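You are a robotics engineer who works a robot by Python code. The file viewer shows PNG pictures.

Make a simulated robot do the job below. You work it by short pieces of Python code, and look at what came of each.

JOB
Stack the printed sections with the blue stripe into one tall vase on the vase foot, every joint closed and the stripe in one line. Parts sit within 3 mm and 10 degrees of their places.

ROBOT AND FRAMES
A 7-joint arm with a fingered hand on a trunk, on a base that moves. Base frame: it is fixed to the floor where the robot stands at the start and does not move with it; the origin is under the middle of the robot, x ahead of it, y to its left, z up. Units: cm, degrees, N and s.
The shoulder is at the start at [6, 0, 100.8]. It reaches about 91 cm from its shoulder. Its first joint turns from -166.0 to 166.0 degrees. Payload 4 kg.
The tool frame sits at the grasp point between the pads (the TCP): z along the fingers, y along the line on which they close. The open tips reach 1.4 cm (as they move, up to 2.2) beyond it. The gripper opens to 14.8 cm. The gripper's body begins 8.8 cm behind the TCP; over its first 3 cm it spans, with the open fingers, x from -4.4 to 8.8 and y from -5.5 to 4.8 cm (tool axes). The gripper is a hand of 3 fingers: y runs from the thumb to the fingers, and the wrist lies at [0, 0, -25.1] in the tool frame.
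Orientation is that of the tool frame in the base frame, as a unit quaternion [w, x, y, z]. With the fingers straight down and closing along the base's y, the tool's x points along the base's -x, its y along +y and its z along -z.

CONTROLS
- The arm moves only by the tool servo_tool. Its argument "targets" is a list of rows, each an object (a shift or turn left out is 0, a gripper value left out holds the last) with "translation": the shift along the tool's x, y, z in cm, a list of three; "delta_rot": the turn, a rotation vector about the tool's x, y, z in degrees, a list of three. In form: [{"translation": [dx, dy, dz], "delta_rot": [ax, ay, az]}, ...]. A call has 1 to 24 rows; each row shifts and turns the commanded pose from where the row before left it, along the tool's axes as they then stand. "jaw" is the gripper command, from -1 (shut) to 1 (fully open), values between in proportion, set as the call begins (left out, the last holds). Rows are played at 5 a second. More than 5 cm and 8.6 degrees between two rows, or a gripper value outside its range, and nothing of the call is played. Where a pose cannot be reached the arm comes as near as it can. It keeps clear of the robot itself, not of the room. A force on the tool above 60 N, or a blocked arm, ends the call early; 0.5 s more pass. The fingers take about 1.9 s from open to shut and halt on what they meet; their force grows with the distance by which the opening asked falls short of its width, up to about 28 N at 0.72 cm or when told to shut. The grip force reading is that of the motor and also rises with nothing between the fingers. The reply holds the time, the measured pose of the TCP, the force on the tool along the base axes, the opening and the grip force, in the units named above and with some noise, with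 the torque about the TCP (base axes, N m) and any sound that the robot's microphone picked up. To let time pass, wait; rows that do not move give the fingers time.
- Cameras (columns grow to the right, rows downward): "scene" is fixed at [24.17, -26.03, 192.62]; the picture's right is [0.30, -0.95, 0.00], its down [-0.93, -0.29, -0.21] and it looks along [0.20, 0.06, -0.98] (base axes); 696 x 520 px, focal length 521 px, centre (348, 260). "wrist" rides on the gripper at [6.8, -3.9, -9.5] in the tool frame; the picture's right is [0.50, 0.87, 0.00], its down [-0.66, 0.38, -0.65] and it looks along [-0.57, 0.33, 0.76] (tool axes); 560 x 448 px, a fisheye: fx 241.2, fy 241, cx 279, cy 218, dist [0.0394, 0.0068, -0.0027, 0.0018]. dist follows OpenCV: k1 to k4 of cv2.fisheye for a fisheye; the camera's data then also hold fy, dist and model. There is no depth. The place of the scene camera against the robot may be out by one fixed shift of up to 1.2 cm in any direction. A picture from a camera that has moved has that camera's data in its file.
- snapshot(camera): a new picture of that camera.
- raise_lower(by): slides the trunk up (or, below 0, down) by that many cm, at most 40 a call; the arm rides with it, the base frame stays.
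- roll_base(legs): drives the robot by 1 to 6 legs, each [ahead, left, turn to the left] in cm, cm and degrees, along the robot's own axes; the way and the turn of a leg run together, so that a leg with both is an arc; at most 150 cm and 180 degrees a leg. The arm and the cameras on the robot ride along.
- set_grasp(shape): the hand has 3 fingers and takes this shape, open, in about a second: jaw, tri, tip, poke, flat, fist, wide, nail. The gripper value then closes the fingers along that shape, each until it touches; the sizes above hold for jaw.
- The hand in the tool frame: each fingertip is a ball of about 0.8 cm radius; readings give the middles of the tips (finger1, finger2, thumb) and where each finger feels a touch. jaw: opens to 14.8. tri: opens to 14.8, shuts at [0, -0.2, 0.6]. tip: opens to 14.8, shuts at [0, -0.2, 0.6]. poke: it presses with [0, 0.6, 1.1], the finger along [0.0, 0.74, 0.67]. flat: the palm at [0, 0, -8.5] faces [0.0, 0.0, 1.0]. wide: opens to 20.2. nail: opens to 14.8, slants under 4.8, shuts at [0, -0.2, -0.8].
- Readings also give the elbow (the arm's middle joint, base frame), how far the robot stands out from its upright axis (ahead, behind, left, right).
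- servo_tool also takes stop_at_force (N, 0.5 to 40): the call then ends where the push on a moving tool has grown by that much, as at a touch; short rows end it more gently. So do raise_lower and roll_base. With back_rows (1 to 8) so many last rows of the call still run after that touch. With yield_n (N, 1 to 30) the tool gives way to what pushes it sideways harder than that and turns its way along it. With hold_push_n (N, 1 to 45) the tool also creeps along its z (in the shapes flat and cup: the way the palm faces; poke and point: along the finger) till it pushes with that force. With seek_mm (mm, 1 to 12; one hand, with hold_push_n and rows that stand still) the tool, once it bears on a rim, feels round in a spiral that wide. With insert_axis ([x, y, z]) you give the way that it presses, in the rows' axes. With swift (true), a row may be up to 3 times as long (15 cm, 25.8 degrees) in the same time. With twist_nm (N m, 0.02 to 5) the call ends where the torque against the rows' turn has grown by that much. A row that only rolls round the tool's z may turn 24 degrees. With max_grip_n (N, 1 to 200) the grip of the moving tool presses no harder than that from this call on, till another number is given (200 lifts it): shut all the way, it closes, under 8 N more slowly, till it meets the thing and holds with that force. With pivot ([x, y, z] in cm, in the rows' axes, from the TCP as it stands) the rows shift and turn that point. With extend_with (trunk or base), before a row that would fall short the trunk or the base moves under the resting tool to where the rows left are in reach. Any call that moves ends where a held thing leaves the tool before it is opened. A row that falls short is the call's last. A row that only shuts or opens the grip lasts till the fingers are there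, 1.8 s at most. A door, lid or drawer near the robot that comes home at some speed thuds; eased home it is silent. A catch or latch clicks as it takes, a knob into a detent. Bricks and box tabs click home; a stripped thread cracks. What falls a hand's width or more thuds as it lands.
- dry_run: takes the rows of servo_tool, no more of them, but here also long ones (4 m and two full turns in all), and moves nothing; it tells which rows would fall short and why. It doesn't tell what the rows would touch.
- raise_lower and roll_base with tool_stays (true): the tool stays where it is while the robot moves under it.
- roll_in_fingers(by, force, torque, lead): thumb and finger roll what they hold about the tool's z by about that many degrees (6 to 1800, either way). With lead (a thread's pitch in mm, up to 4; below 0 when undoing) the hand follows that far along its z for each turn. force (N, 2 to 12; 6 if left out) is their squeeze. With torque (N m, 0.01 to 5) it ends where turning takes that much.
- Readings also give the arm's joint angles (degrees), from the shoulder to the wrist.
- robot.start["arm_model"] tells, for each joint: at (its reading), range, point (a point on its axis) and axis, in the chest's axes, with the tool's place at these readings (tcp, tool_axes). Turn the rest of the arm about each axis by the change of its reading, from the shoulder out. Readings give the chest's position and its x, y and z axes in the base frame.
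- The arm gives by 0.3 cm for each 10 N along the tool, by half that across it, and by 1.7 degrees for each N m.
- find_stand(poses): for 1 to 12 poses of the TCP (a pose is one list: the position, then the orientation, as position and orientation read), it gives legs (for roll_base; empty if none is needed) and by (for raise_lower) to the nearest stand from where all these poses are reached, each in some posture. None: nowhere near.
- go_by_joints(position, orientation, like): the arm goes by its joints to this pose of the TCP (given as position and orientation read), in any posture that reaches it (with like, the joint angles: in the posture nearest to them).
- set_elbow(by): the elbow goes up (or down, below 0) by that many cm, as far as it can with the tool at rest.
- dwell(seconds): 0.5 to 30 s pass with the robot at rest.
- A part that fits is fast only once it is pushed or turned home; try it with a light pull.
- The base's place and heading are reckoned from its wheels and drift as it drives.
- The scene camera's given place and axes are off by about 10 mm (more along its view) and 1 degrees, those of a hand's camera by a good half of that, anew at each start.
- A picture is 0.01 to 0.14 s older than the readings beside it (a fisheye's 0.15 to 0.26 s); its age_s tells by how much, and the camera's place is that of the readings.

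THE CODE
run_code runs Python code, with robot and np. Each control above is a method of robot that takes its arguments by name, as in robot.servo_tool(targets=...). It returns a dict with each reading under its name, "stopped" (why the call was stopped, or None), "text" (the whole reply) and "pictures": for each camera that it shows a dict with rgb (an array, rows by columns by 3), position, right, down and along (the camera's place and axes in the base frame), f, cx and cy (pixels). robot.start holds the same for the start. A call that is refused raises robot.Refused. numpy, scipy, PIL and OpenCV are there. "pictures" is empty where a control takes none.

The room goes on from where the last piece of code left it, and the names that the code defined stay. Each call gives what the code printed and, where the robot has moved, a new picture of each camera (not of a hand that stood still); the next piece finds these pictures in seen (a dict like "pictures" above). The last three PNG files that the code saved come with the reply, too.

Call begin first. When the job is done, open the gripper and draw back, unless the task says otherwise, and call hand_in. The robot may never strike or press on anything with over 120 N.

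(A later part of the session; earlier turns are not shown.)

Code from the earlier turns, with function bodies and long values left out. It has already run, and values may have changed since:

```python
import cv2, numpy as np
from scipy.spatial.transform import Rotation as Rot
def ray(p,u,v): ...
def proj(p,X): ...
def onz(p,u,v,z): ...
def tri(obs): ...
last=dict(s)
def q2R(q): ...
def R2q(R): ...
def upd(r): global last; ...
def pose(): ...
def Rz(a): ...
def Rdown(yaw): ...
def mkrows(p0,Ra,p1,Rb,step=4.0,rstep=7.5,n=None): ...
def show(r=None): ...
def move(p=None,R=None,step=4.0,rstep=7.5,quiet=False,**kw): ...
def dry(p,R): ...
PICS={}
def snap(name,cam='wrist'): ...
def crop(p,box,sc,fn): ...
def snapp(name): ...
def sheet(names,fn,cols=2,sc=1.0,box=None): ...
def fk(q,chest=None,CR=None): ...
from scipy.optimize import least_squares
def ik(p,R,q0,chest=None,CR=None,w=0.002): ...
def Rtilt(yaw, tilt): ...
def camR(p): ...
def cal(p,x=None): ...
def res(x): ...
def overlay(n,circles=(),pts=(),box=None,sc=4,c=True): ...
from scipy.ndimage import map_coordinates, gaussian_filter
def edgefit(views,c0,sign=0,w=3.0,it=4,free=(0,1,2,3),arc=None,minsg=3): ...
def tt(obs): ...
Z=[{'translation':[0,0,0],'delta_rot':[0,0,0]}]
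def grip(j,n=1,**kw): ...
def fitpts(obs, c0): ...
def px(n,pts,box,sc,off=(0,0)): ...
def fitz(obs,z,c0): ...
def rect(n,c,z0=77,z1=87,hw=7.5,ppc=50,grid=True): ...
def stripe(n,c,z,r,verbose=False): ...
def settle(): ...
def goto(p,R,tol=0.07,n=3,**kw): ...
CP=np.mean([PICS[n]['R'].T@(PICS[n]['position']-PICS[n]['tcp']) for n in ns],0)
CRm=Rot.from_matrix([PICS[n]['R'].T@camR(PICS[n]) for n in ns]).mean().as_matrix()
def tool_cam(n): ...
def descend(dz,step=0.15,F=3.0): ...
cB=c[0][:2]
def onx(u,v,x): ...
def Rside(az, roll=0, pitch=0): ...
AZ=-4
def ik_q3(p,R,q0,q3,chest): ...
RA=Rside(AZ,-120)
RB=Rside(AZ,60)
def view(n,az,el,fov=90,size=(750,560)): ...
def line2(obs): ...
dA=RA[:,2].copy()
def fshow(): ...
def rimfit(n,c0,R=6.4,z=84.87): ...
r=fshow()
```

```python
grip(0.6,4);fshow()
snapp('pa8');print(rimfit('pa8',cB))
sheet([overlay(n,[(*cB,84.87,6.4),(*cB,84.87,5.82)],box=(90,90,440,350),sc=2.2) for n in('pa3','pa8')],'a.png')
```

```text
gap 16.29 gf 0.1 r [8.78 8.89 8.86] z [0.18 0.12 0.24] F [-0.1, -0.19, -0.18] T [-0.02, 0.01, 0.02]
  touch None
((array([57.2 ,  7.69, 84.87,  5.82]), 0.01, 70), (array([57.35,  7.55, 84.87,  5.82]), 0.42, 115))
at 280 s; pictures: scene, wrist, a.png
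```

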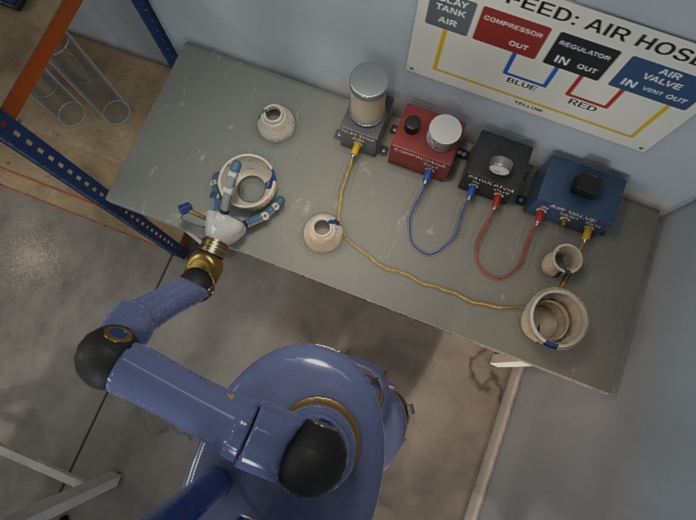

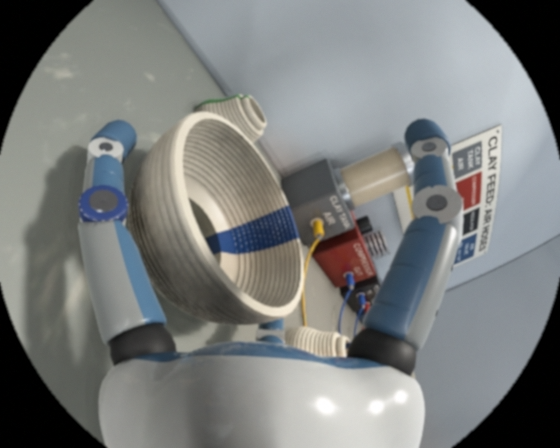

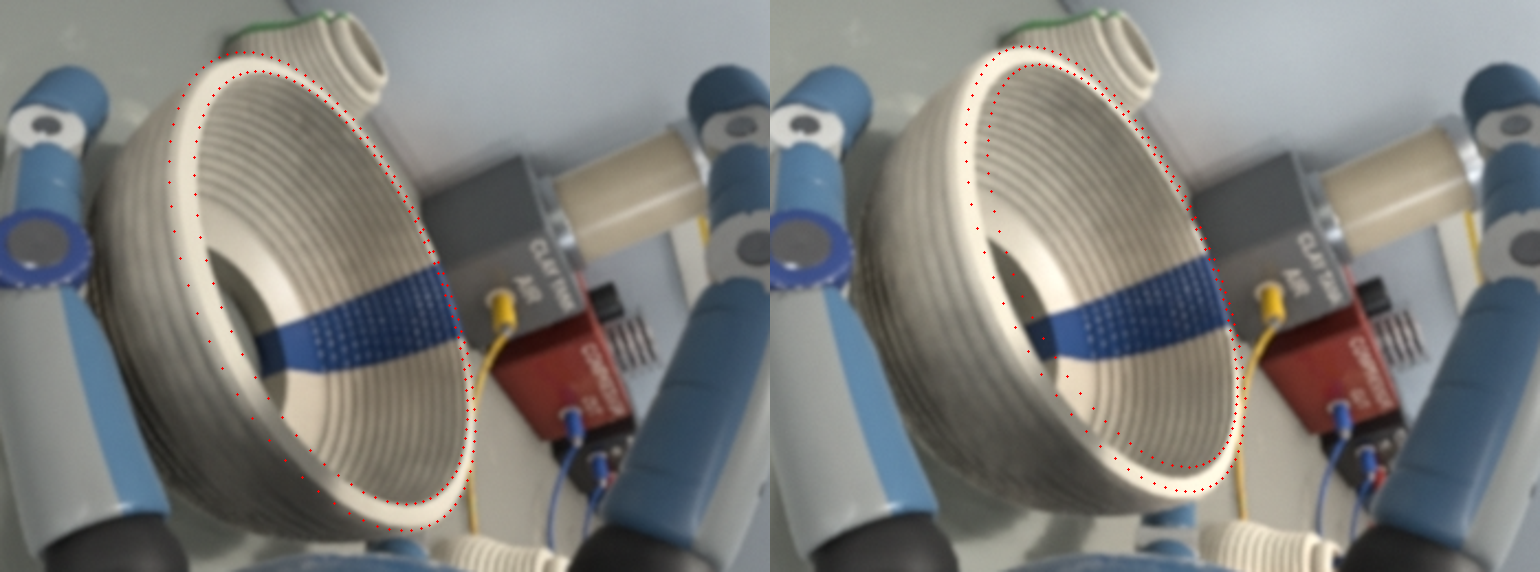

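```python
cB=np.array([57.4,7.48])
PG3=np.array([cB[0],cB[1],85.55])-0.55*dA
goto(PG3,RA)
grip(0.44,2,max_grip_n=10)
grip(-0.1,2)
for i in range(6): fshow()
snapp('pa9')
sheet([overlay(n,[(*cB,84.87,6.4),(*cB,84.87,5.82)],box=(90,90,440,350),sc=2.2) for n in('pa8','pa9')],'a.png')
```

```text
t 283.6 pos [56.8, 7.57, 85.6] z [ 0.998 -0.066  0.003] y [-0.059 -0.865  0.498] F [-0.1, -0.7, -0.6] T [0.02, 0.0, 0.02] gap 16.29 gf 0.1 stop None
gap 11.2 gf 10.6 r [4.2  7.52 7.43] z [0.64 0.57 0.59] F [0.06, -0.14, -0.07] T [0.02, 0.02, 0.01]
  touch [None, [-5.74, 3.8, 0.32], [-0.18, -6.87, -0.3]]
  world [[56.72, 1.48, 82.46], [56.94, 13.51, 81.97]]
gap 10.9 gf 10.3 r [4.2  7.5  7.43] z [0.64 0.58 0.59] F [0.18, 0.01, -0.01] T [0.0, 0.01, 0.01]
  touch [None, [-5.92, 3.74, 0.32], [-0.06, -6.72, -0.41]]
  world [[56.72, 1.44, 82.28], [56.82, 13.45, 82.15]]
gap 10.89 gf 9.6 r [4.2  7.68 7.43] z [0.64 0.55 0.59] F [-0.31, 0.03, -0.1] T [0.01, 0.03, 0.01]
  touch [None, [-6.09, 3.75, 0.31], [-0.06, -6.77, -0.55]]
  world [[56.7, 1.35, 82.14], [56.69, 13.51, 82.13]]
gap 10.89 gf 9.9 r [4.2  7.68 7.43] z [0.64 0.55 0.59] F [0.4, -0.11, -0.23] T [0.02, 0.06, -0.01]
  touch [None, [-6.08, 3.69, 0.26], [-0.07, -6.82, -0.57]]
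  world [[56.65, 1.41, 82.11], [56.67, 13.54, 82.09]]
gap 10.89 gf 10.4 r [4.2  7.68 7.43] z [0.64 0.55 0.59] F [0.09, 0.09, -0.05] T [0.06, 0.0, -0.01]
  touch [None, [-6.12, 3.74, 0.28], [-0.1, -6.79, -0.42]]
  world [[56.67, 1.34, 82.11], [56.82, 13.49, 82.08]]
gap 10.89 gf 10.0 r [4.2  7.68 7.43] z [0.64 0.55 0.59] F [0.15, 0.07, 0.4] T [0.01, 0.01, -0.01]
  touch [None, [-6.13, 3.73, 0.36], [-0.1, -6.8, -0.5]]
  world [[56.75, 1.34, 82.09], [56.74, 13.51, 82.08]]
at 290 s; pictures: scene, wrist, a.png
```

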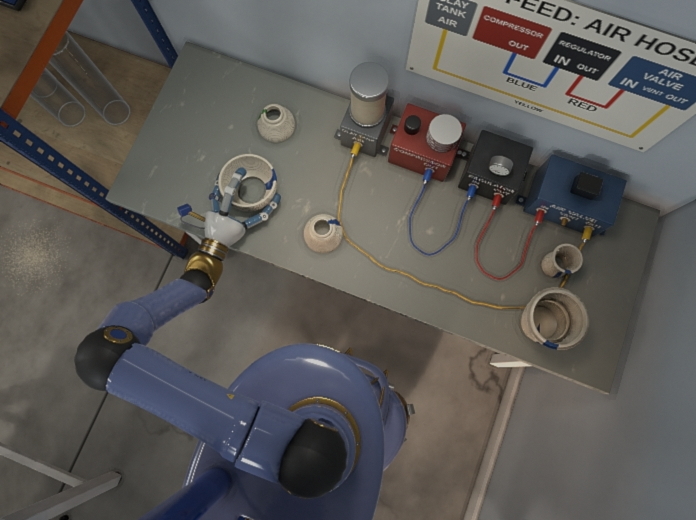

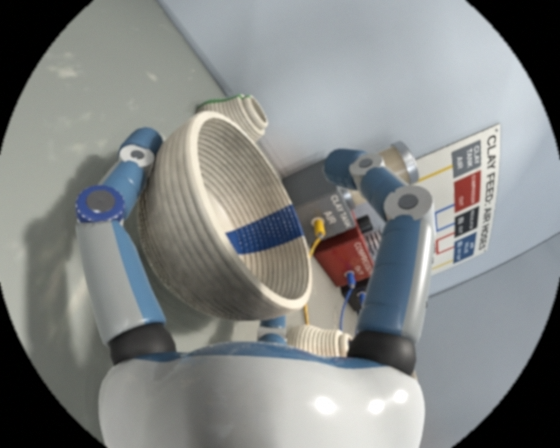

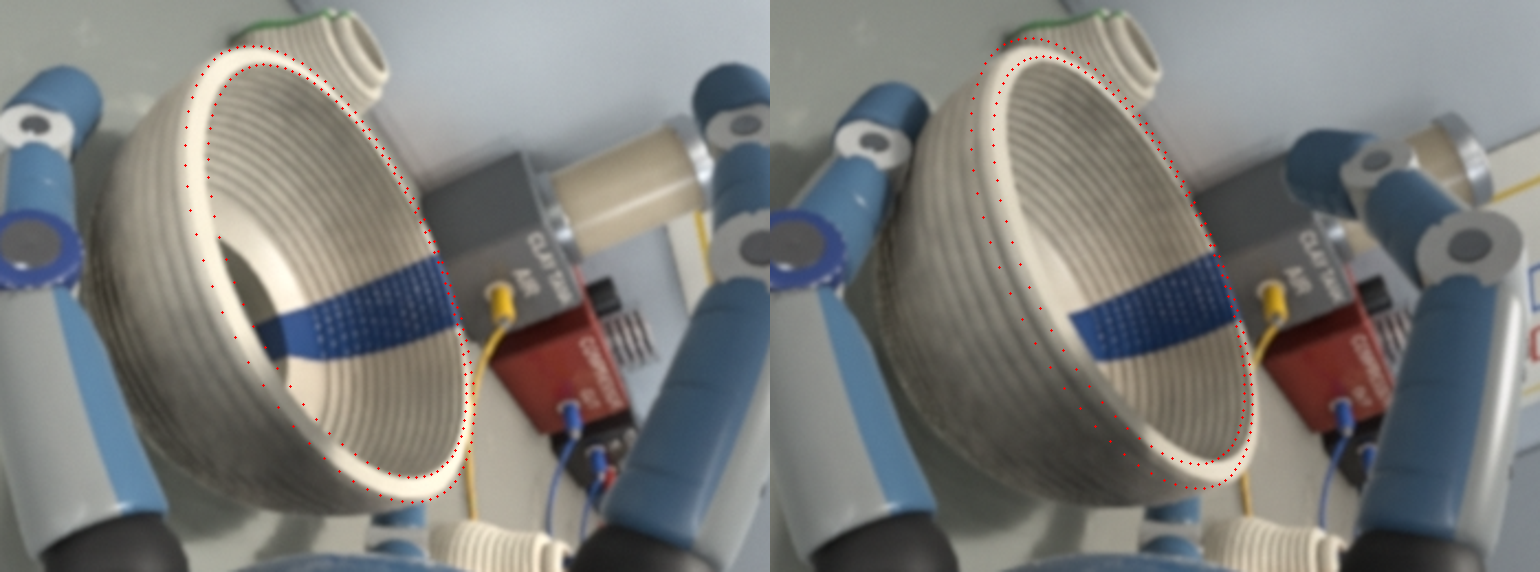

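```python
def circ3(c,n,r,a):
    n=np.array(n,float);n/=np.linalg.norm(n);e1=np.cross([0,1,0],n);e1/=np.linalg.norm(e1);e2=np.cross(n,e1)
    return np.array(c)+r*(np.cos(a)[:,None]*e1+np.sin(a)[:,None]*e2)
def nvec(x): return Rot.from_rotvec(np.radians([x[3],x[4],0])).apply([0,0,1])
def rim5(pc,x0,w=6,it=6,R=5.83,sign=1):
    # inner edge of the bright rim, 5 dof
    G=gaussian_filter(pc['rgb'].astype(float).mean(2),0.6);x=np.array(x0,float);a=np.linspace(0,2*np.pi,120,endpoint=False)
    for k in range(it):
        C=lambda x,dr=0,aa=a:proj(pc,circ3(x[:3],nvec(x),R+dr,aa))
        uv=C(x);t=C(x,0,a+.01)-uv;t/=np.linalg.norm(t,axis=1)[:,None];nn=np.stack([t[:,1],-t[:,0]],1)
        nn*=np.sign((nn*(C(x,.1)-uv)).sum(1))[:,None]
        ss=np.arange(-w,w+.01,.25);P=uv[:,None]+nn[:,None]*ss[None,:,None]
        g=sign*np.gradient(map_coordinates(G,[P[...,1],P[...,0]],order=3,mode='nearest'),axis=1)*4
        j=g.argmax(1);good=(j>0)&(j<len(ss)-1)&(g.max(1)>4);e=uv+nn*ss[j][:,None]
        r=least_squares(lambda x:((C(x)-e)*nn).sum(1)[good],x,loss='cauchy',f_scale=0.7);x=r.x;w=max(2,w*.7)
    return x.round(2),round(float(np.median(np.abs(r.fun))),2),int(good.sum())
def ov3(n,x,box=(90,70,440,350),sc=2.2,Rs=(5.83,6.42)):
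    im=overlay(n,box=box,sc=sc);pc=cal(PICS[n]);a=np.linspace(0,2*np.pi,70)
    for R in Rs:
        for u,v in proj(pc,circ3(x[:3],nvec(x),R,a)): cv2.circle(im,(int((u+.5-box[0])*sc),int((v+.5-box[1])*sc)),1,(255,0,0),-1)
    return im
print(rim5(cal(PICS['pa8']),[*cB,84.87,0,0]));x9=rim5(cal(PICS['pa9']),[*cB,85.1,0,2]);print(x9)
p0,Ra=pose()
move(p0+[0,0,1.5],RA,step=0.25);fshow();snapp('pb1')
x1=rim5(cal(PICS['pb1']),x9[0]+[0,0,1.5,0,0]);print(x1)
upd(robot.dwell(seconds=4));fshow();snapp('pb2')
x2=rim5(cal(PICS['pb2']),x1[0]);print(x2)
sheet([ov3('pa9',x9[0]),ov3('pb1',x1[0]),ov3('pb2',x2[0])],'a.png')
```

```text
(array([57.38,  7.53, 84.83,  0.28,  0.17]), 0.03, 114)
(array([57.42,  7.3 , 84.95,  0.1 ,  3.12]), 0.06, 113)
t 291.2 pos [56.7, 7.59, 86.94] z [ 0.998 -0.067  0.002] y [-0.059 -0.865  0.498] F [0.5, 0.3, -2.1] T [-0.02, 0.03, -0.02] gap 10.9 gf 9.7 stop None
gap 10.9 gf 10.1 r [4.2  7.7  7.45] z [0.64 0.51 0.46] F [0.27, 0.01, -1.73] T [0.0, 0.0, 0.04]
  touch [None, [-6.17, 3.62, 0.35], [-0.11, -6.82, -0.47]]
  world [[56.63, 1.37, 83.37], [56.65, 13.47, 83.43]]
(array([57.57,  7.2 , 86.56,  0.52,  3.57]), 0.01, 113)
gap 10.89 gf 9.6 r [4.2  7.7  7.45] z [0.64 0.51 0.46] F [0.2, -0.11, -2.12] T [0.05, 0.0, -0.01]
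  touch [None, [-6.24, 3.56, 0.31], [-0.1, -6.79, -0.45]]
  world [[56.66, 1.25, 83.42], [56.76, 13.31, 83.59]]
(array([57.6 ,  7.23, 86.53,  0.43,  3.43]), 0.04, 113)
at 297 s; pictures: scene, wrist, a.png
```

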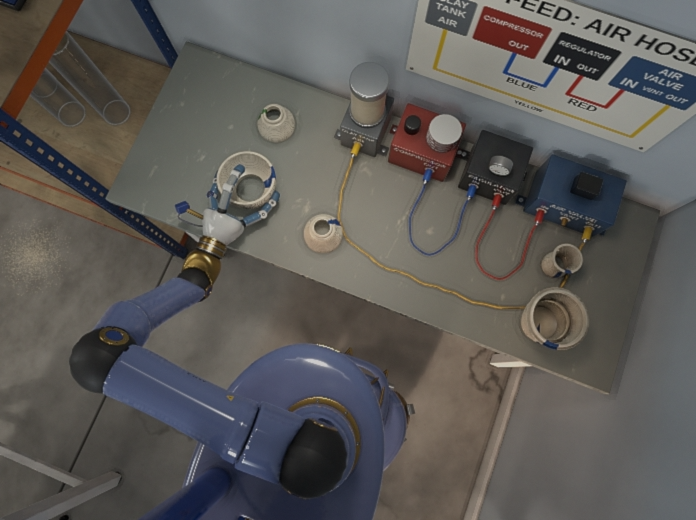

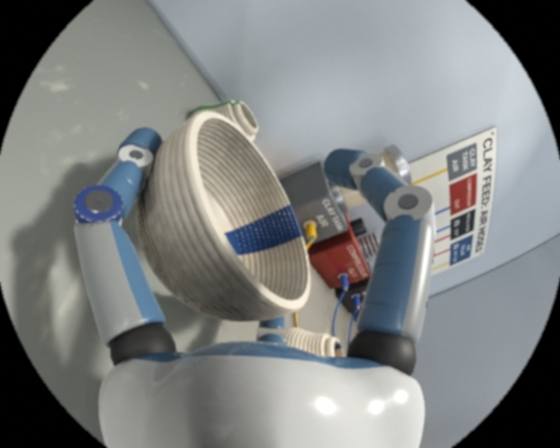

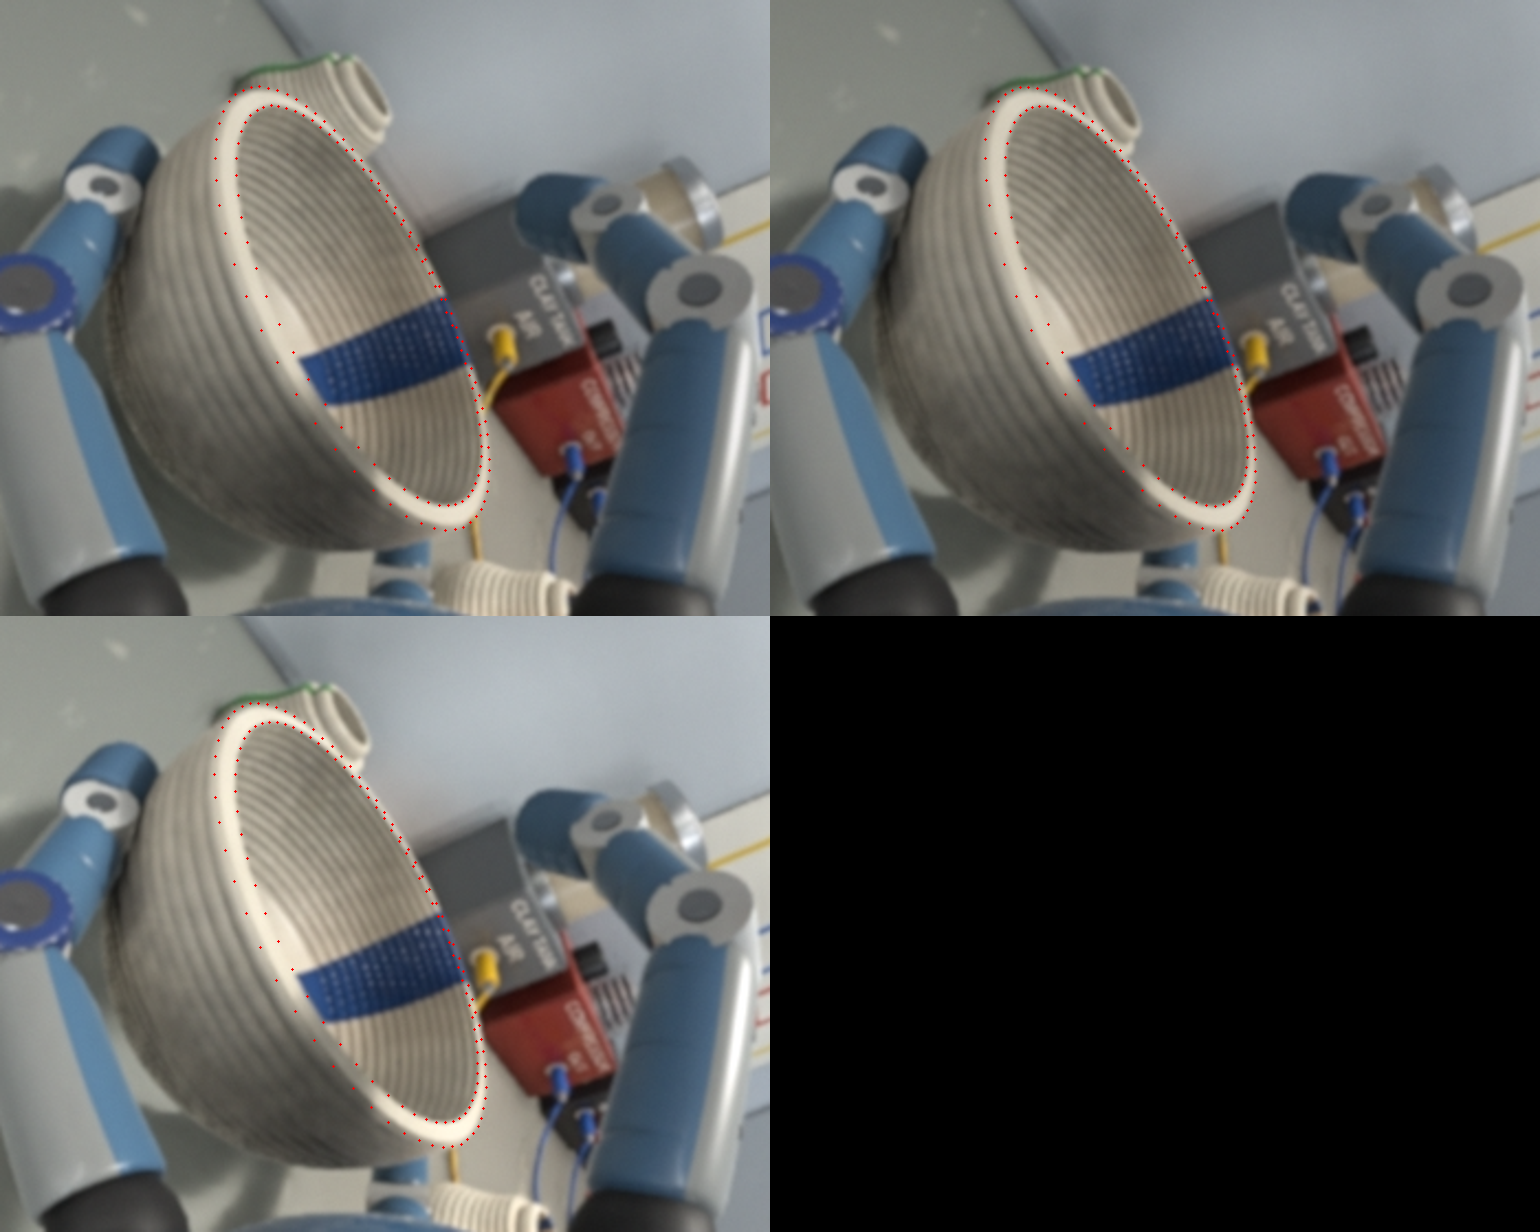

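```python
upd(robot.servo_tool(targets=Z*4,max_grip_n=14));fshow()
def inhand(name,x0=None):
    global XH
    snapp(name);p=PICS[name];q=dict(p)
    # frame A: as the hand stood at pick-up, origin at TCP
    q['position']=RA@CP;q['right'],q['down'],q['along']=(RA@CRm).T
    PICS[name+'A']=q
    x=rim5(cal(q),XH if x0 is None else x0,w=5);XH=x[0];print('in hand',x);return x
inhand('pb3',x2[0]-np.r_[PICS['pb2']['tcp'],0,0])
r=descend(1.9,step=0.12,F=5)
fshow();inhand('pb4')
p0,_=pose()
upd(robot.servo_tool(targets=[{'translation':[float(v) for v in RA.T@np.array([0,0,-0.08])],'delta_rot':[0,0,0]}]*2));fshow();fshow();inhand('pb5')
```

```text
gap 10.45 gf 14.3 r [3.51 7.52 7.47] z [0.57 0.5  0.53] F [0.12, 0.06, -2.18] T [0.01, 0.0, 0.0]
  touch [None, [-6.14, 3.77, 0.36], [-0.13, -6.84, -0.64]]
  world [[56.7, 1.11, 83.61], [56.57, 13.35, 83.54]]
in hand (array([ 0.71, -0.19, -0.49,  0.04,  3.75]), 0.05, 114)
None [] | pos [56.71, 7.65, 85.2] F [-0.44, -0.07, -0.4] T [0.02, -0.03, 0.0] gap 10.45 [None, [-6.13, 3.56, 0.28], [-0.12, -6.8, -0.72]]
gap 10.45 gf 14.0 r [3.51 7.53 7.47] z [0.57 0.53 0.53] F [-0.16, 0.13, -0.32] T [0.03, -0.01, -0.01]
  touch [None, [-6.02, 3.6, 0.25], [-0.02, -6.73, -0.56]]
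  world [[56.51, 1.52, 81.79], [56.55, 13.49, 81.82]]
in hand (array([ 0.52, -0.2 , -0.43,  0.29,  0.15]), 0.01, 113)
gap 10.41 gf 13.7 r [3.51 7.57 7.36] z [0.57 0.41 0.68] F [-0.06, -0.08, 3.15] T [0.01, -0.01, 0.03]
  touch [None, [-6.12, 3.68, 0.28], [-0.08, -6.68, -0.67]]
  world [[56.54, 1.27, 81.77], [56.42, 13.3, 81.84]]
gap 10.41 gf 13.7 r [3.51 7.57 7.36] z [0.57 0.41 0.68] F [-0.22, 0.15, 2.83] T [0.01, -0.01, -0.01]
  touch [None, [-6.12, 3.67, 0.31], [-0.1, -6.74, -0.68]]
  world [[56.57, 1.28, 81.77], [56.41, 13.34, 81.79]]
in hand (array([ 0.52, -0.21, -0.37,  0.19,  0.23]), 0.06, 113)
at 307 s; pictures: scene, wrist
```

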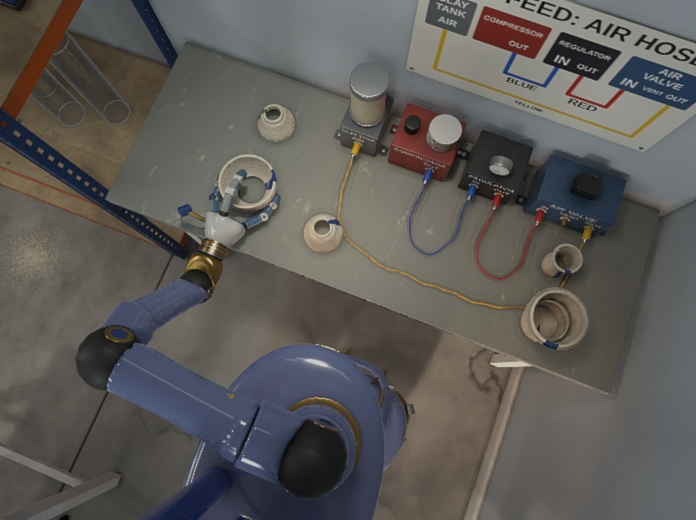

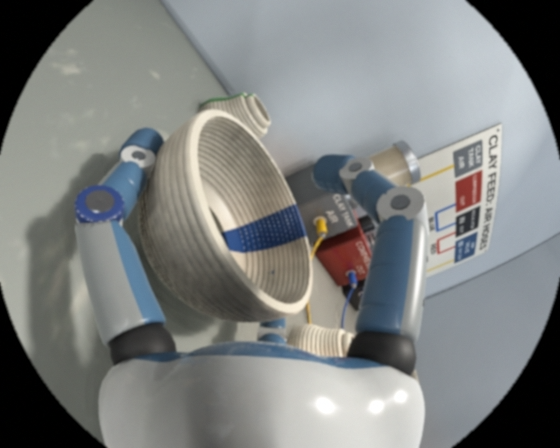

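```python
upd(robot.servo_tool(targets=[{'translation':[float(v) for v in RA.T@np.array([0,0,0.08])],'delta_rot':[0,0,0]}]*2))
grip(0.02,3,max_grip_n=12.5)
for i in range(4): fshow()
inhand('pb6')
upd(robot.servo_tool(targets=[{'translation':[float(v) for v in RA.T@np.array([0,0,-0.08])],'delta_rot':[0,0,0]}]*3));fshow();fshow();inhand('pb7')
```

```text
gap 10.53 gf 11.1 r [3.79 7.57 7.24] z [0.53 0.41 0.48] F [0.83, 0.32, 0.84] T [0.09, 0.01, -0.01]
  touch [None, [-5.96, 3.67, 0.29], [-0.1, -6.67, -0.61]]
  world [[56.57, 1.4, 81.87], [56.51, 13.31, 81.8]]
gap 10.74 gf 12.4 r [4.13 7.57 7.28] z [0.61 0.41 0.62] F [-0.01, -0.52, 0.69] T [0.05, 0.0, -0.02]
  touch [None, [-6.03, 3.69, 0.34], [-0.1, -6.78, -0.53]]
  world [[56.58, 1.32, 81.83], [56.56, 13.38, 81.76]]
gap 10.58 gf 12.4 r [3.95 7.57 7.28] z [0.49 0.41 0.62] F [0.26, -0.07, 0.08] T [0.06, -0.02, 0.02]
  touch [None, [-6.07, 3.72, 0.28], [-0.11, -6.69, -0.67]]
  world [[56.53, 1.3, 81.8], [56.43, 13.33, 81.79]]
gap 10.61 gf 11.7 r [3.95 7.57 7.34] z [0.49 0.41 0.48] F [0.12, 0.01, 0.14] T [0.08, 0.0, -0.05]
  touch [None, [-6.11, 3.71, 0.34], [-0.14, -6.81, -0.64]]
  world [[56.59, 1.28, 81.76], [56.47, 13.42, 81.7]]
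in hand (array([ 0.5 , -0.24, -0.34,  0.18,  0.13]), 0.02, 113)
gap 10.62 gf 12.3 r [4.05 7.57 7.34] z [0.66 0.41 0.58] F [-0.66, 0.95, 2.51] T [0.09, 0.04, 0.05]
  touch [None, [-5.99, 3.71, 0.25], [-0.09, -6.68, -0.64]]
  world [[56.54, 1.3, 81.73], [56.46, 13.28, 81.71]]
gap 10.6 gf 11.3 r [3.77 7.57 7.27] z [0.51 0.41 0.47] F [-0.03, 0.86, 3.01] T [0.06, 0.01, -0.01]
  touch [None, [-6.03, 3.66, 0.27], [-0.13, -6.7, -0.73]]
  world [[56.57, 1.33, 81.67], [56.38, 13.29, 81.63]]
in hand (array([ 0.5 , -0.23, -0.28,  0.13,  0.17]), 0.02, 113)
at 313 s; pictures: scene, wrist
```

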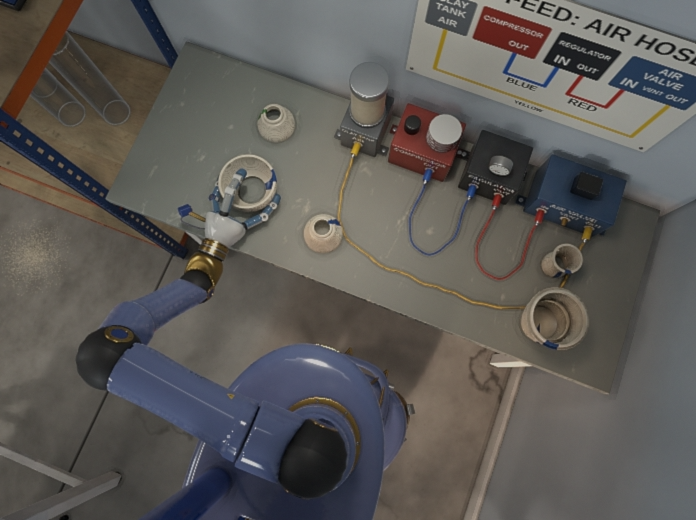

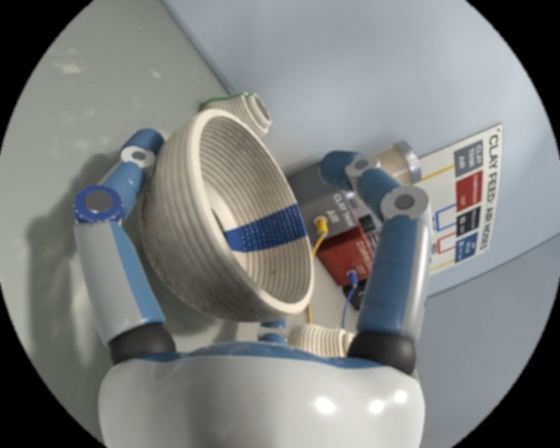

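```python
upd(robot.servo_tool(targets=[{'translation':[float(v) for v in RA.T@np.array([0,0,0.08])],'delta_rot':[0,0,0]}]*2))
grip(-0.1,3,max_grip_n=12);fshow()
p0,_=pose()
PR=np.array([56.7,7.6,88.7])
move(PR,RA,step=0.5);fshow();x0=inhand('pc0')[0]
for roll in (-90,-60,-30):
    r=move(PR,Rside(AZ,roll),rstep=3.5,quiet=True);fshow();x=inhand(f'pc{roll}')[0]
    if r['stopped'] or np.abs(x[:3]-x0[:3]).max()>0.5 or np.abs(x[3:]-x0[3:]).max()>8: print('halt',r['stopped']);break
```

```text
gap 10.48 gf 11.9 r [3.84 7.57 7.28] z [0.62 0.41 0.61] F [-0.2, -0.71, 1.34] T [0.07, 0.01, 0.01]
  touch [None, [-5.95, 3.68, 0.27], [-0.09, -6.68, -0.68]]
  world [[56.56, 1.36, 81.77], [56.43, 13.3, 81.68]]
t 316.5 pos [56.8, 7.7, 88.81] z [ 0.998 -0.07  -0.003] y [-0.059 -0.864  0.499] F [-0.8, -0.8, -2.2] T [0.0, 0.03, 0.02] gap 10.48 gf 12.3 stop None
gap 10.48 gf 11.6 r [3.84 7.57 7.28] z [0.62 0.41 0.61] F [0.13, -0.28, -1.8] T [0.0, 0.04, 0.0]
  touch [None, [-6.14, 3.68, 0.35], [-0.14, -6.66, -0.7]]
  world [[56.72, 1.43, 85.29], [56.5, 13.43, 85.34]]
in hand (array([ 0.66, -0.21, -0.38,  0.25,  2.75]), 0.02, 113)
gap 10.48 gf 12.1 r [3.84 7.57 7.28] z [0.62 0.41 0.61] F [0.08, 0.27, -2.09] T [-0.07, 0.0, 0.02]
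  touch [None, [-6.11, 3.66, 0.34], [-0.15, -6.67, -0.66]]
  world [[56.84, 3.84, 82.63], [56.53, 14.23, 88.56]]
in hand (array([ 0.65, -0.23, -0.36,  0.15,  2.88]), 0.21, 112)
gap 10.48 gf 11.9 r [3.84 7.57 7.28] z [0.62 0.41 0.61] F [0.0, 0.44, -2.47] T [-0.08, 0.03, -0.01]
  touch [None, [-6.08, 3.69, 0.25], [-0.05, -6.68, -0.66]]
  world [[56.99, 7.26, 81.68], [56.53, 13.27, 92.09]]
in hand (array([ 0.64, -0.25, -0.32,  0.04,  2.39]), 0.23, 97)
gap 10.48 gf 11.9 r [3.84 7.57 7.28] z [0.62 0.41 0.61] F [0.55, -0.03, -2.24] T [-0.06, 0.05, -0.01]
  touch [None, [-6.03, 3.68, 0.34], [-0.1, -6.69, -0.65]]
  world [[57.34, 11.13, 82.31], [56.35, 11.34, 94.26]]
in hand (array([ 0.42, -0.22, -0.17, -0.18,  1.63]), 0.23, 83)
at 327 s; pictures: scene, wrist
```

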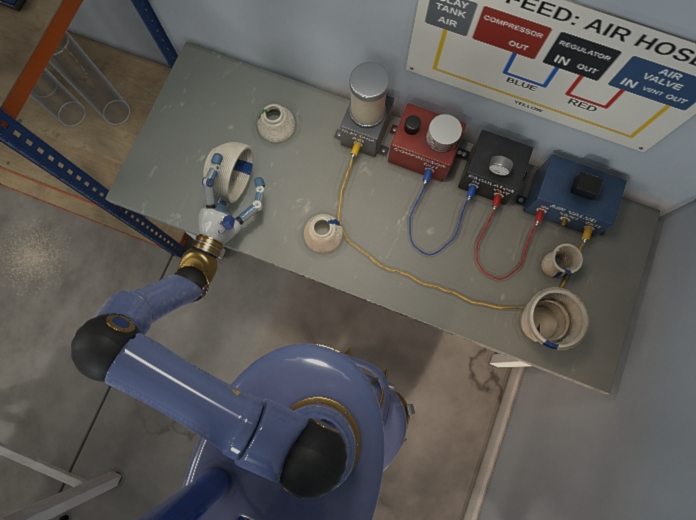

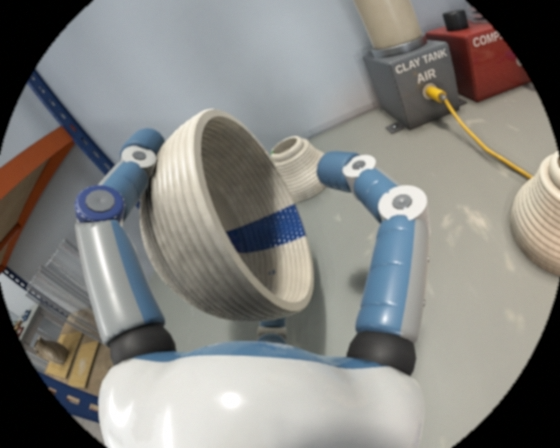

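```python
PR=np.array([56.7,7.6,87.8])
for roll in (0,30,60):
    r=move(PR,Rside(AZ,roll),rstep=3.5,quiet=True);fshow();x=inhand(f'pc{roll}b',np.array([0.6,-0.22,-0.33,0,2]))[0]
    if r['stopped']: print('halt',r['stopped']);break
upd(robot.dwell(seconds=3));fshow();inhand('pc60c')
print(last['joint angles'])
sheet([ov3(n+'A',XH) for n in ('pc0','pc30b','pc60b','pc60c')],'a.png')
```

```text
gap 10.48 gf 11.9 r [3.84 7.57 7.18] z [0.62 0.41 0.54] F [-0.4, 0.1, -1.83] T [-0.07, -0.03, 0.0]
  touch [None, [-6.0, 3.67, 0.24], [-0.11, -6.68, -0.57]]
  world [[57.28, 13.62, 84.24], [56.05, 7.83, 94.61]]
in hand (array([ 0.53, -0.27, -0.22,  0.19, -0.18]), 0.24, 111)
gap 10.47 gf 12.2 r [3.84 7.57 7.18] z [0.62 0.41 0.54] F [-0.06, 0.18, -2.01] T [-0.03, 0.05, 0.03]
  touch [None, [-6.03, 3.65, 0.27], [-0.14, -6.54, -0.75]]
  world [[57.61, 14.71, 87.65], [55.88, 4.61, 93.53]]
in hand (array([ 0.63, -0.31, -0.27,  0.48, -2.08]), 0.35, 92)
gap 10.44 gf 11.8 r [3.84 7.57 7.25] z [0.62 0.41 0.56] F [0.16, 0.2, -2.14] T [0.01, 0.02, -0.02]
  touch [None, [-6.0, 3.67, 0.31], [-0.05, -6.71, -0.73]]
  world [[57.43, 13.8, 91.2], [55.54, 1.94, 91.28]]
in hand (array([ 0.41, -0.23, -0.15,  0.17, -2.42]), 0.24, 110)
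gap 10.44 gf 11.8 r [3.84 7.57 7.25] z [0.62 0.41 0.56] F [0.37, -0.04, -2.17] T [-0.04, 0.0, 0.01]
  touch [None, [-5.97, 3.78, 0.3], [-0.09, -6.77, -0.74]]
  world [[57.42, 13.88, 91.11], [55.53, 1.9, 91.35]]
in hand (array([ 0.41, -0.24, -0.15,  0.12, -2.42]), 0.24, 110)
[-76.0, 71.8, -18.6, 104.1, -105.3, 71.8, 59.8]
at 341 s; pictures: scene, wrist, a.png
```

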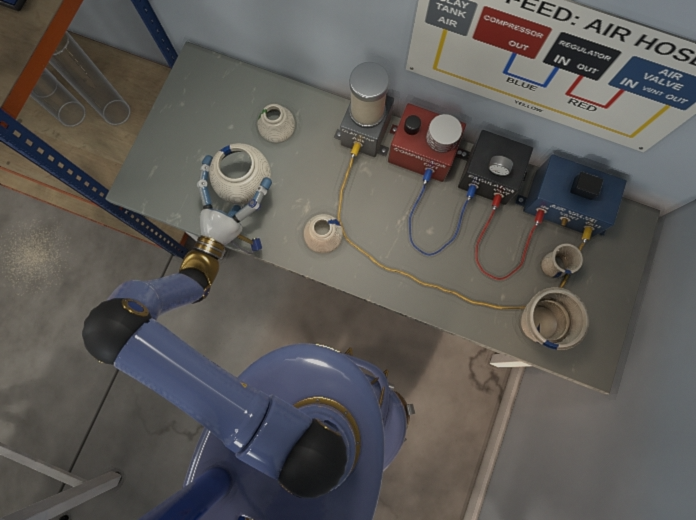

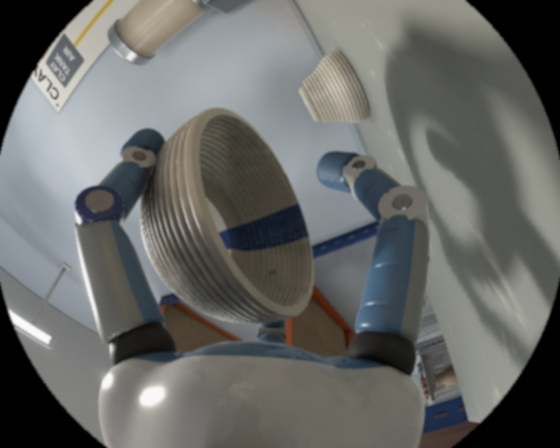

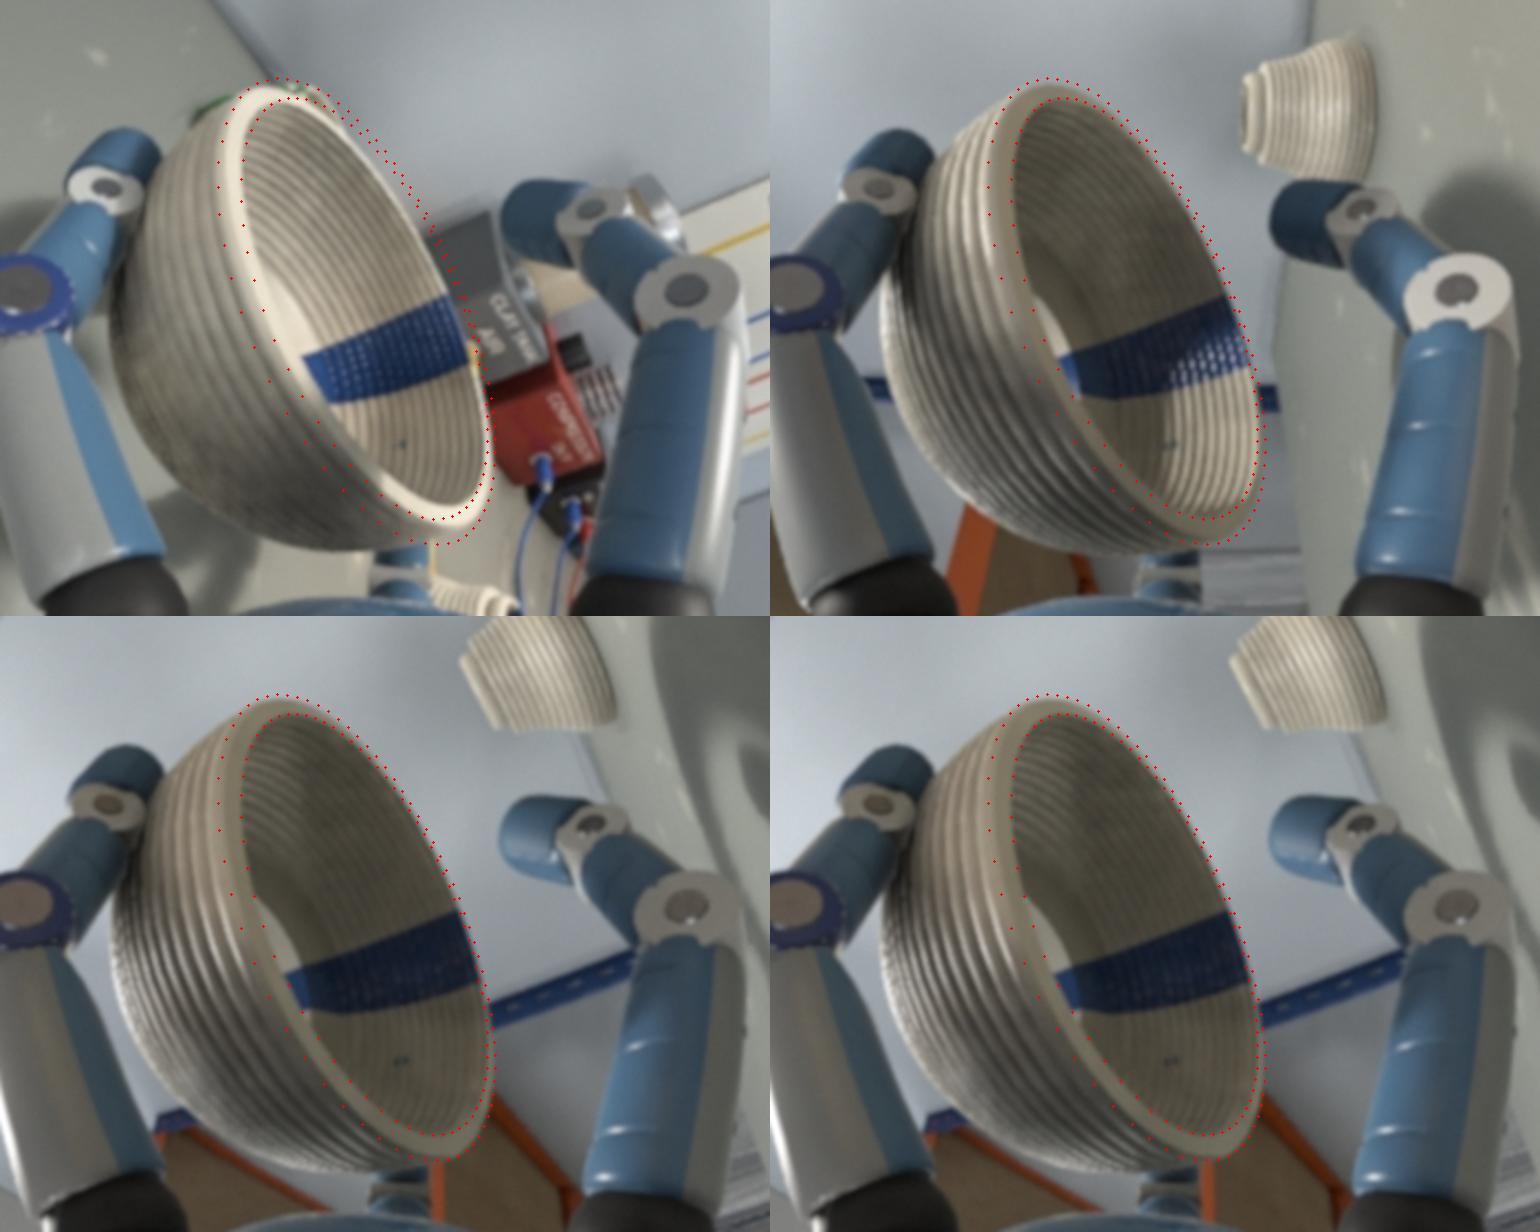

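```python
move([40.7,7.6,87.8],RB,step=1.0,quiet=True)
goto([40.7,7.6,84.5],RB,step=0.7,n=1)
r=move([40.7,7.6,78.6],RB,step=0.45,stop_at_force=4)
fshow();inhand('pd1');print(last['position'])
```

```text
t 346.4 pos [40.54, 7.53, 84.41] z [ 0.998 -0.07   0.001] y [ 0.061  0.862 -0.503] F [0.1, -0.4, -1.0] T [0.0, 0.01, 0.01] gap 10.43 gf 11.7 stop None
t 349.5 pos [40.81, 7.65, 78.74] z [ 0.998 -0.07   0.001] y [ 0.061  0.862 -0.503] F [-1.1, 0.3, -2.7] T [-0.01, 0.0, 0.0] gap 10.43 gf 11.8 stop None
gap 10.42 gf 11.3 r [3.84 7.42 7.19] z [0.62 0.45 0.54] F [0.16, -0.07, -2.12] T [0.03, -0.01, 0.01]
  touch [None, [-5.97, 3.6, 0.19], [-0.01, -6.67, -0.66]]
  world [[41.42, 13.73, 82.09], [39.74, 1.94, 82.1]]
in hand (array([ 0.5 , -0.14, -0.06, -1.17, -3.2 ]), 0.46, 43)
[40.81, 7.64, 78.74]
at 351 s; pictures: scene, wrist
```

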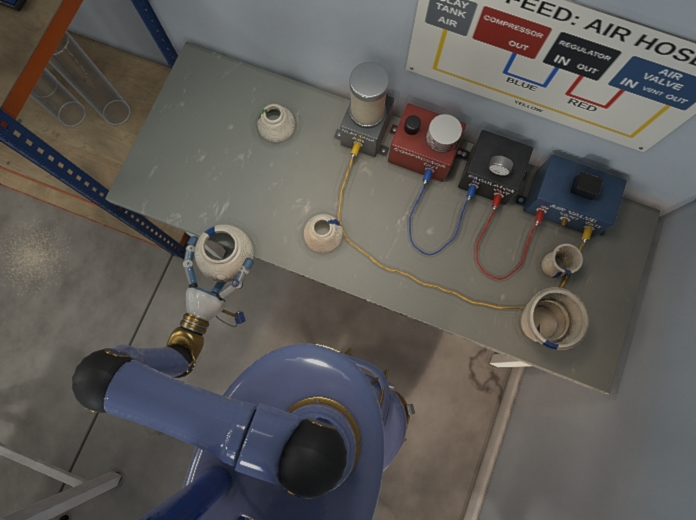

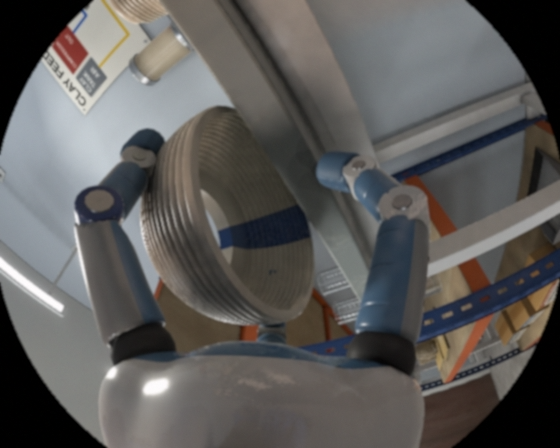

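```python
r=descend(0.58,step=0.1,F=3)
p0,_=pose()
r=move([46.4,7.25,min(p0[2],78.2)],RB,step=0.3,stop_at_force=4)
fshow();print(last['position'])
```

```text
None [] | pos [40.66, 7.76, 78.24] F [0.45, -0.01, -1.46] T [-0.01, 0.0, 0.02] gap 10.42 [None, [-5.98, 3.58, 0.27], [-0.18, -6.72, -0.66]]
t 357.2 pos [46.48, 7.33, 78.23] z [ 0.998 -0.069 -0.005] y [ 0.057  0.862 -0.503] F [0.1, -0.8, -1.7] T [0.01, 0.04, 0.02] gap 10.46 gf 12.0 stop None
gap 10.46 gf 12.3 r [3.84 7.39 7.19] z [0.62 0.57 0.54] F [-0.28, 0.28, -1.36] T [0.01, 0.0, 0.01]
  touch [None, [-6.0, 3.65, 0.27], [-0.06, -6.58, -0.62]]
  world [[47.17, 13.46, 81.44], [45.47, 1.72, 81.46]]
[46.46, 7.32, 78.09]
at 358 s; pictures: scene, wrist
```

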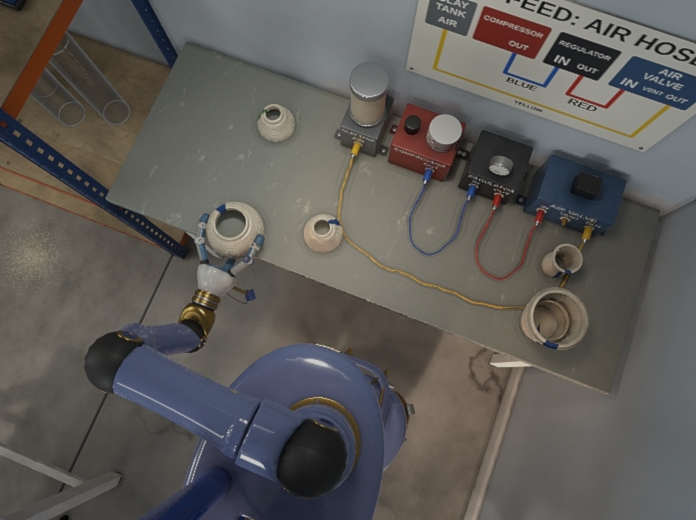

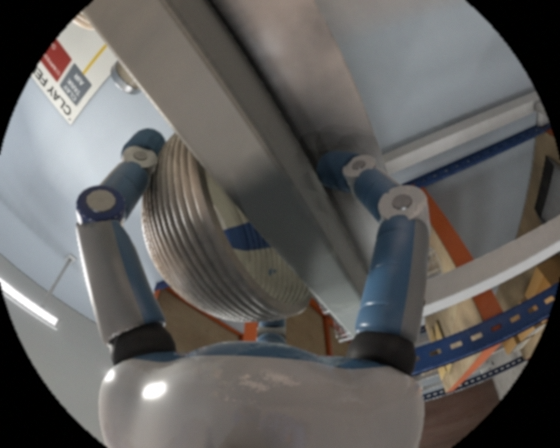

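```python
r=descend(0.4,step=0.06,F=3)
if r['mean force'][2]<-0.7: r=descend(0.2,step=0.05,F=3)
if r['mean force'][2]>-0.7:
    grip(0.68,4);r=fshow()
    if r.get('touch') is None:
        p0,_=pose()
        move(p0-dA*9.5,RB,step=0.6,stop_at_force=3)
        snapp('pe1')
```

```text
stopped in row 7: the force on the tool changed by as much as was asked; the commanded pose now lies on the row's line, as far along as the tool got [] | pos [46.63, 7.44, 77.94] F [0.1, -0.2, -0.83] T [-0.08, -0.01, 0.04] gap 10.47 [None, [-5.95, 3.6, 0.26], [-0.08, -6.69, -0.57]]
stopped in row 3: the force on the tool changed by as much as was asked; the commanded pose now lies on the row's line, as far along as the tool got [] | pos [46.51, 7.39, 78.02] F [0.43, 0.53, -0.02] T [-0.15, 0.0, 0.0] gap 10.47 [None, [-6.02, 3.7, 0.33], [-0.14, -6.63, -0.6]]
gap 17.01 gf 0.0 r [9.25 9.26 9.31] z [-0.01 -0.05 -0.14] F [-0.46, -0.01, -0.39] T [-0.01, 0.01, -0.01]
  touch None
t 369.8 pos [37.18, 8.04, 78.04] z [ 0.998 -0.066  0.003] y [ 0.059  0.865 -0.498] F [-0.2, 0.0, -0.3] T [0.02, -0.03, 0.01] gap 17.01 gf 0.1 stop None
at 370 s; pictures: scene, wrist
```

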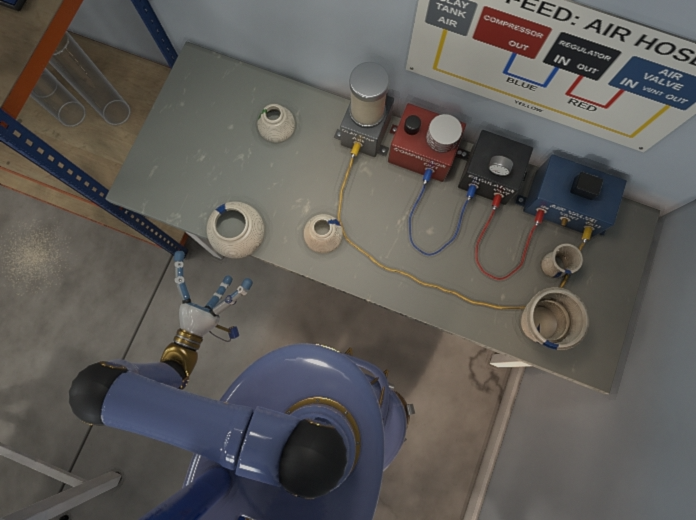

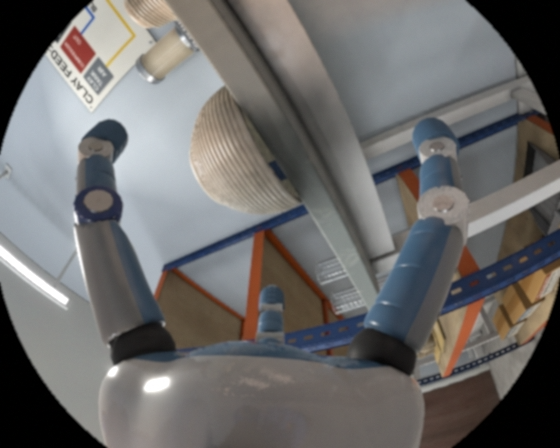

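```python
move([37.2,8,97],RB,step=2)
r=upd(robot.set_grasp(shape='jaw'))
move([45,5,108],RB)
print(last['joint angles'])
tgt=np.array([47,4,108.]);Rt=Rdown(-120)
q,e=ik_q3(tgt,Rt,[-40,30,0,90,0,60,80],0,np.array(last['chest position']));print(q.round(0),e)
qa=np.array(last['joint angles'])
for a in np.linspace(0,1,7):
    pp,RR,pts,_=fk(qa+(q-qa)*a);print(pp.round(0),pts[3].round(0),pts[5].round(0))
r=upd(robot.go_by_joints(position=[float(v) for v in tgt],orientation=R2q(Rt),like=[float(x) for x in q]));show();print(last['joint angles'])
cB=np.array([47.0,7.3])
goto([*cB,93],Rdown(-40));snapp('sh40')
goto([*cB,93],Rdown(-161));snapp('sh161')
V=['sh40','sh161']
print(edgefit(V,[*cB,84.9,3.33],sign=0,arc=(0,70),w=5))
sheet([overlay(n,[(*cB,84.9,3.33),(*cB,78.5,6.4)],box=(170,30,380,220),sc=3.5) for n in V],'a.png')
```

```text
t 372.6 pos [37.27, 8.05, 97.1] z [ 0.998 -0.067  0.002] y [ 0.059  0.864 -0.5  ] F [-0.6, 0.2, 0.5] T [-0.02, 0.03, 0.02] gap 17.01 gf 0.0 stop None
t 374.8 pos [44.81, 4.85, 107.93] z [ 0.998 -0.069 -0.001] y [ 0.059  0.864 -0.499] F [0.5, 0.4, 0.1] T [0.0, 0.0, -0.03] gap 14.8 gf 0.0 stop None
[-85.9, 31.4, -12.5, 133.2, -98.9, 80.7, 45.4]
[-39.  20.   0.  92.   0.  69.  69.] 1.621413191233697e-14
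[ 45.   5. 108.] [ 13.  -5. 138.] [ 20.   7. 108.]
[ 47.  -1. 107.] [ 16.  -6. 139.] [ 24.   9. 111.]
[ 47.  -5. 105.] [ 18.  -8. 139.] [ 29.  10. 114.]
[ 46.  -6. 104.] [ 20. -10. 140.] [ 34.  10. 118.]
[ 45.  -5. 103.] [ 21. -12. 140.] [ 39.   9. 123.]
[ 45.  -1. 104.] [ 22. -14. 141.] [ 43.   7. 128.]
[ 47.   4. 108.] [ 23. -16. 142.] [ 47.   4. 133.]
t 377.1 pos [47.01, 4.0, 107.99] z [-0.002  0.003 -1.   ] y [ 0.868 -0.496 -0.003] F [0.1, -0.1, 0.5] T [-0.01, -0.02, 0.03] gap 14.78 gf 0.0 stop None
[-40.8, 19.8, -2.3, 91.6, 1.0, 68.6, 68.1]
t 381.5 pos [46.97, 7.29, 92.9] z [ 0.003 -0.003 -1.   ] y [ 0.641  0.767 -0.001] F [-0.4, -0.2, -0.2] T [0.0, -0.02, 0.03] gap 14.78 gf 0.0 stop None
t 388.1 pos [46.99, 7.31, 92.97] z [ 0.    -0.002 -1.   ] y [ 0.331 -0.944  0.002] F [0.1, -0.2, 0.3] T [-0.01, -0.02, 0.01] gap 14.78 gf 0.1 stop None
(array([47.24,  7.47, 84.99,  3.3 ]), 0.29, 91)
at 389 s; pictures: scene, wrist, a.png
```

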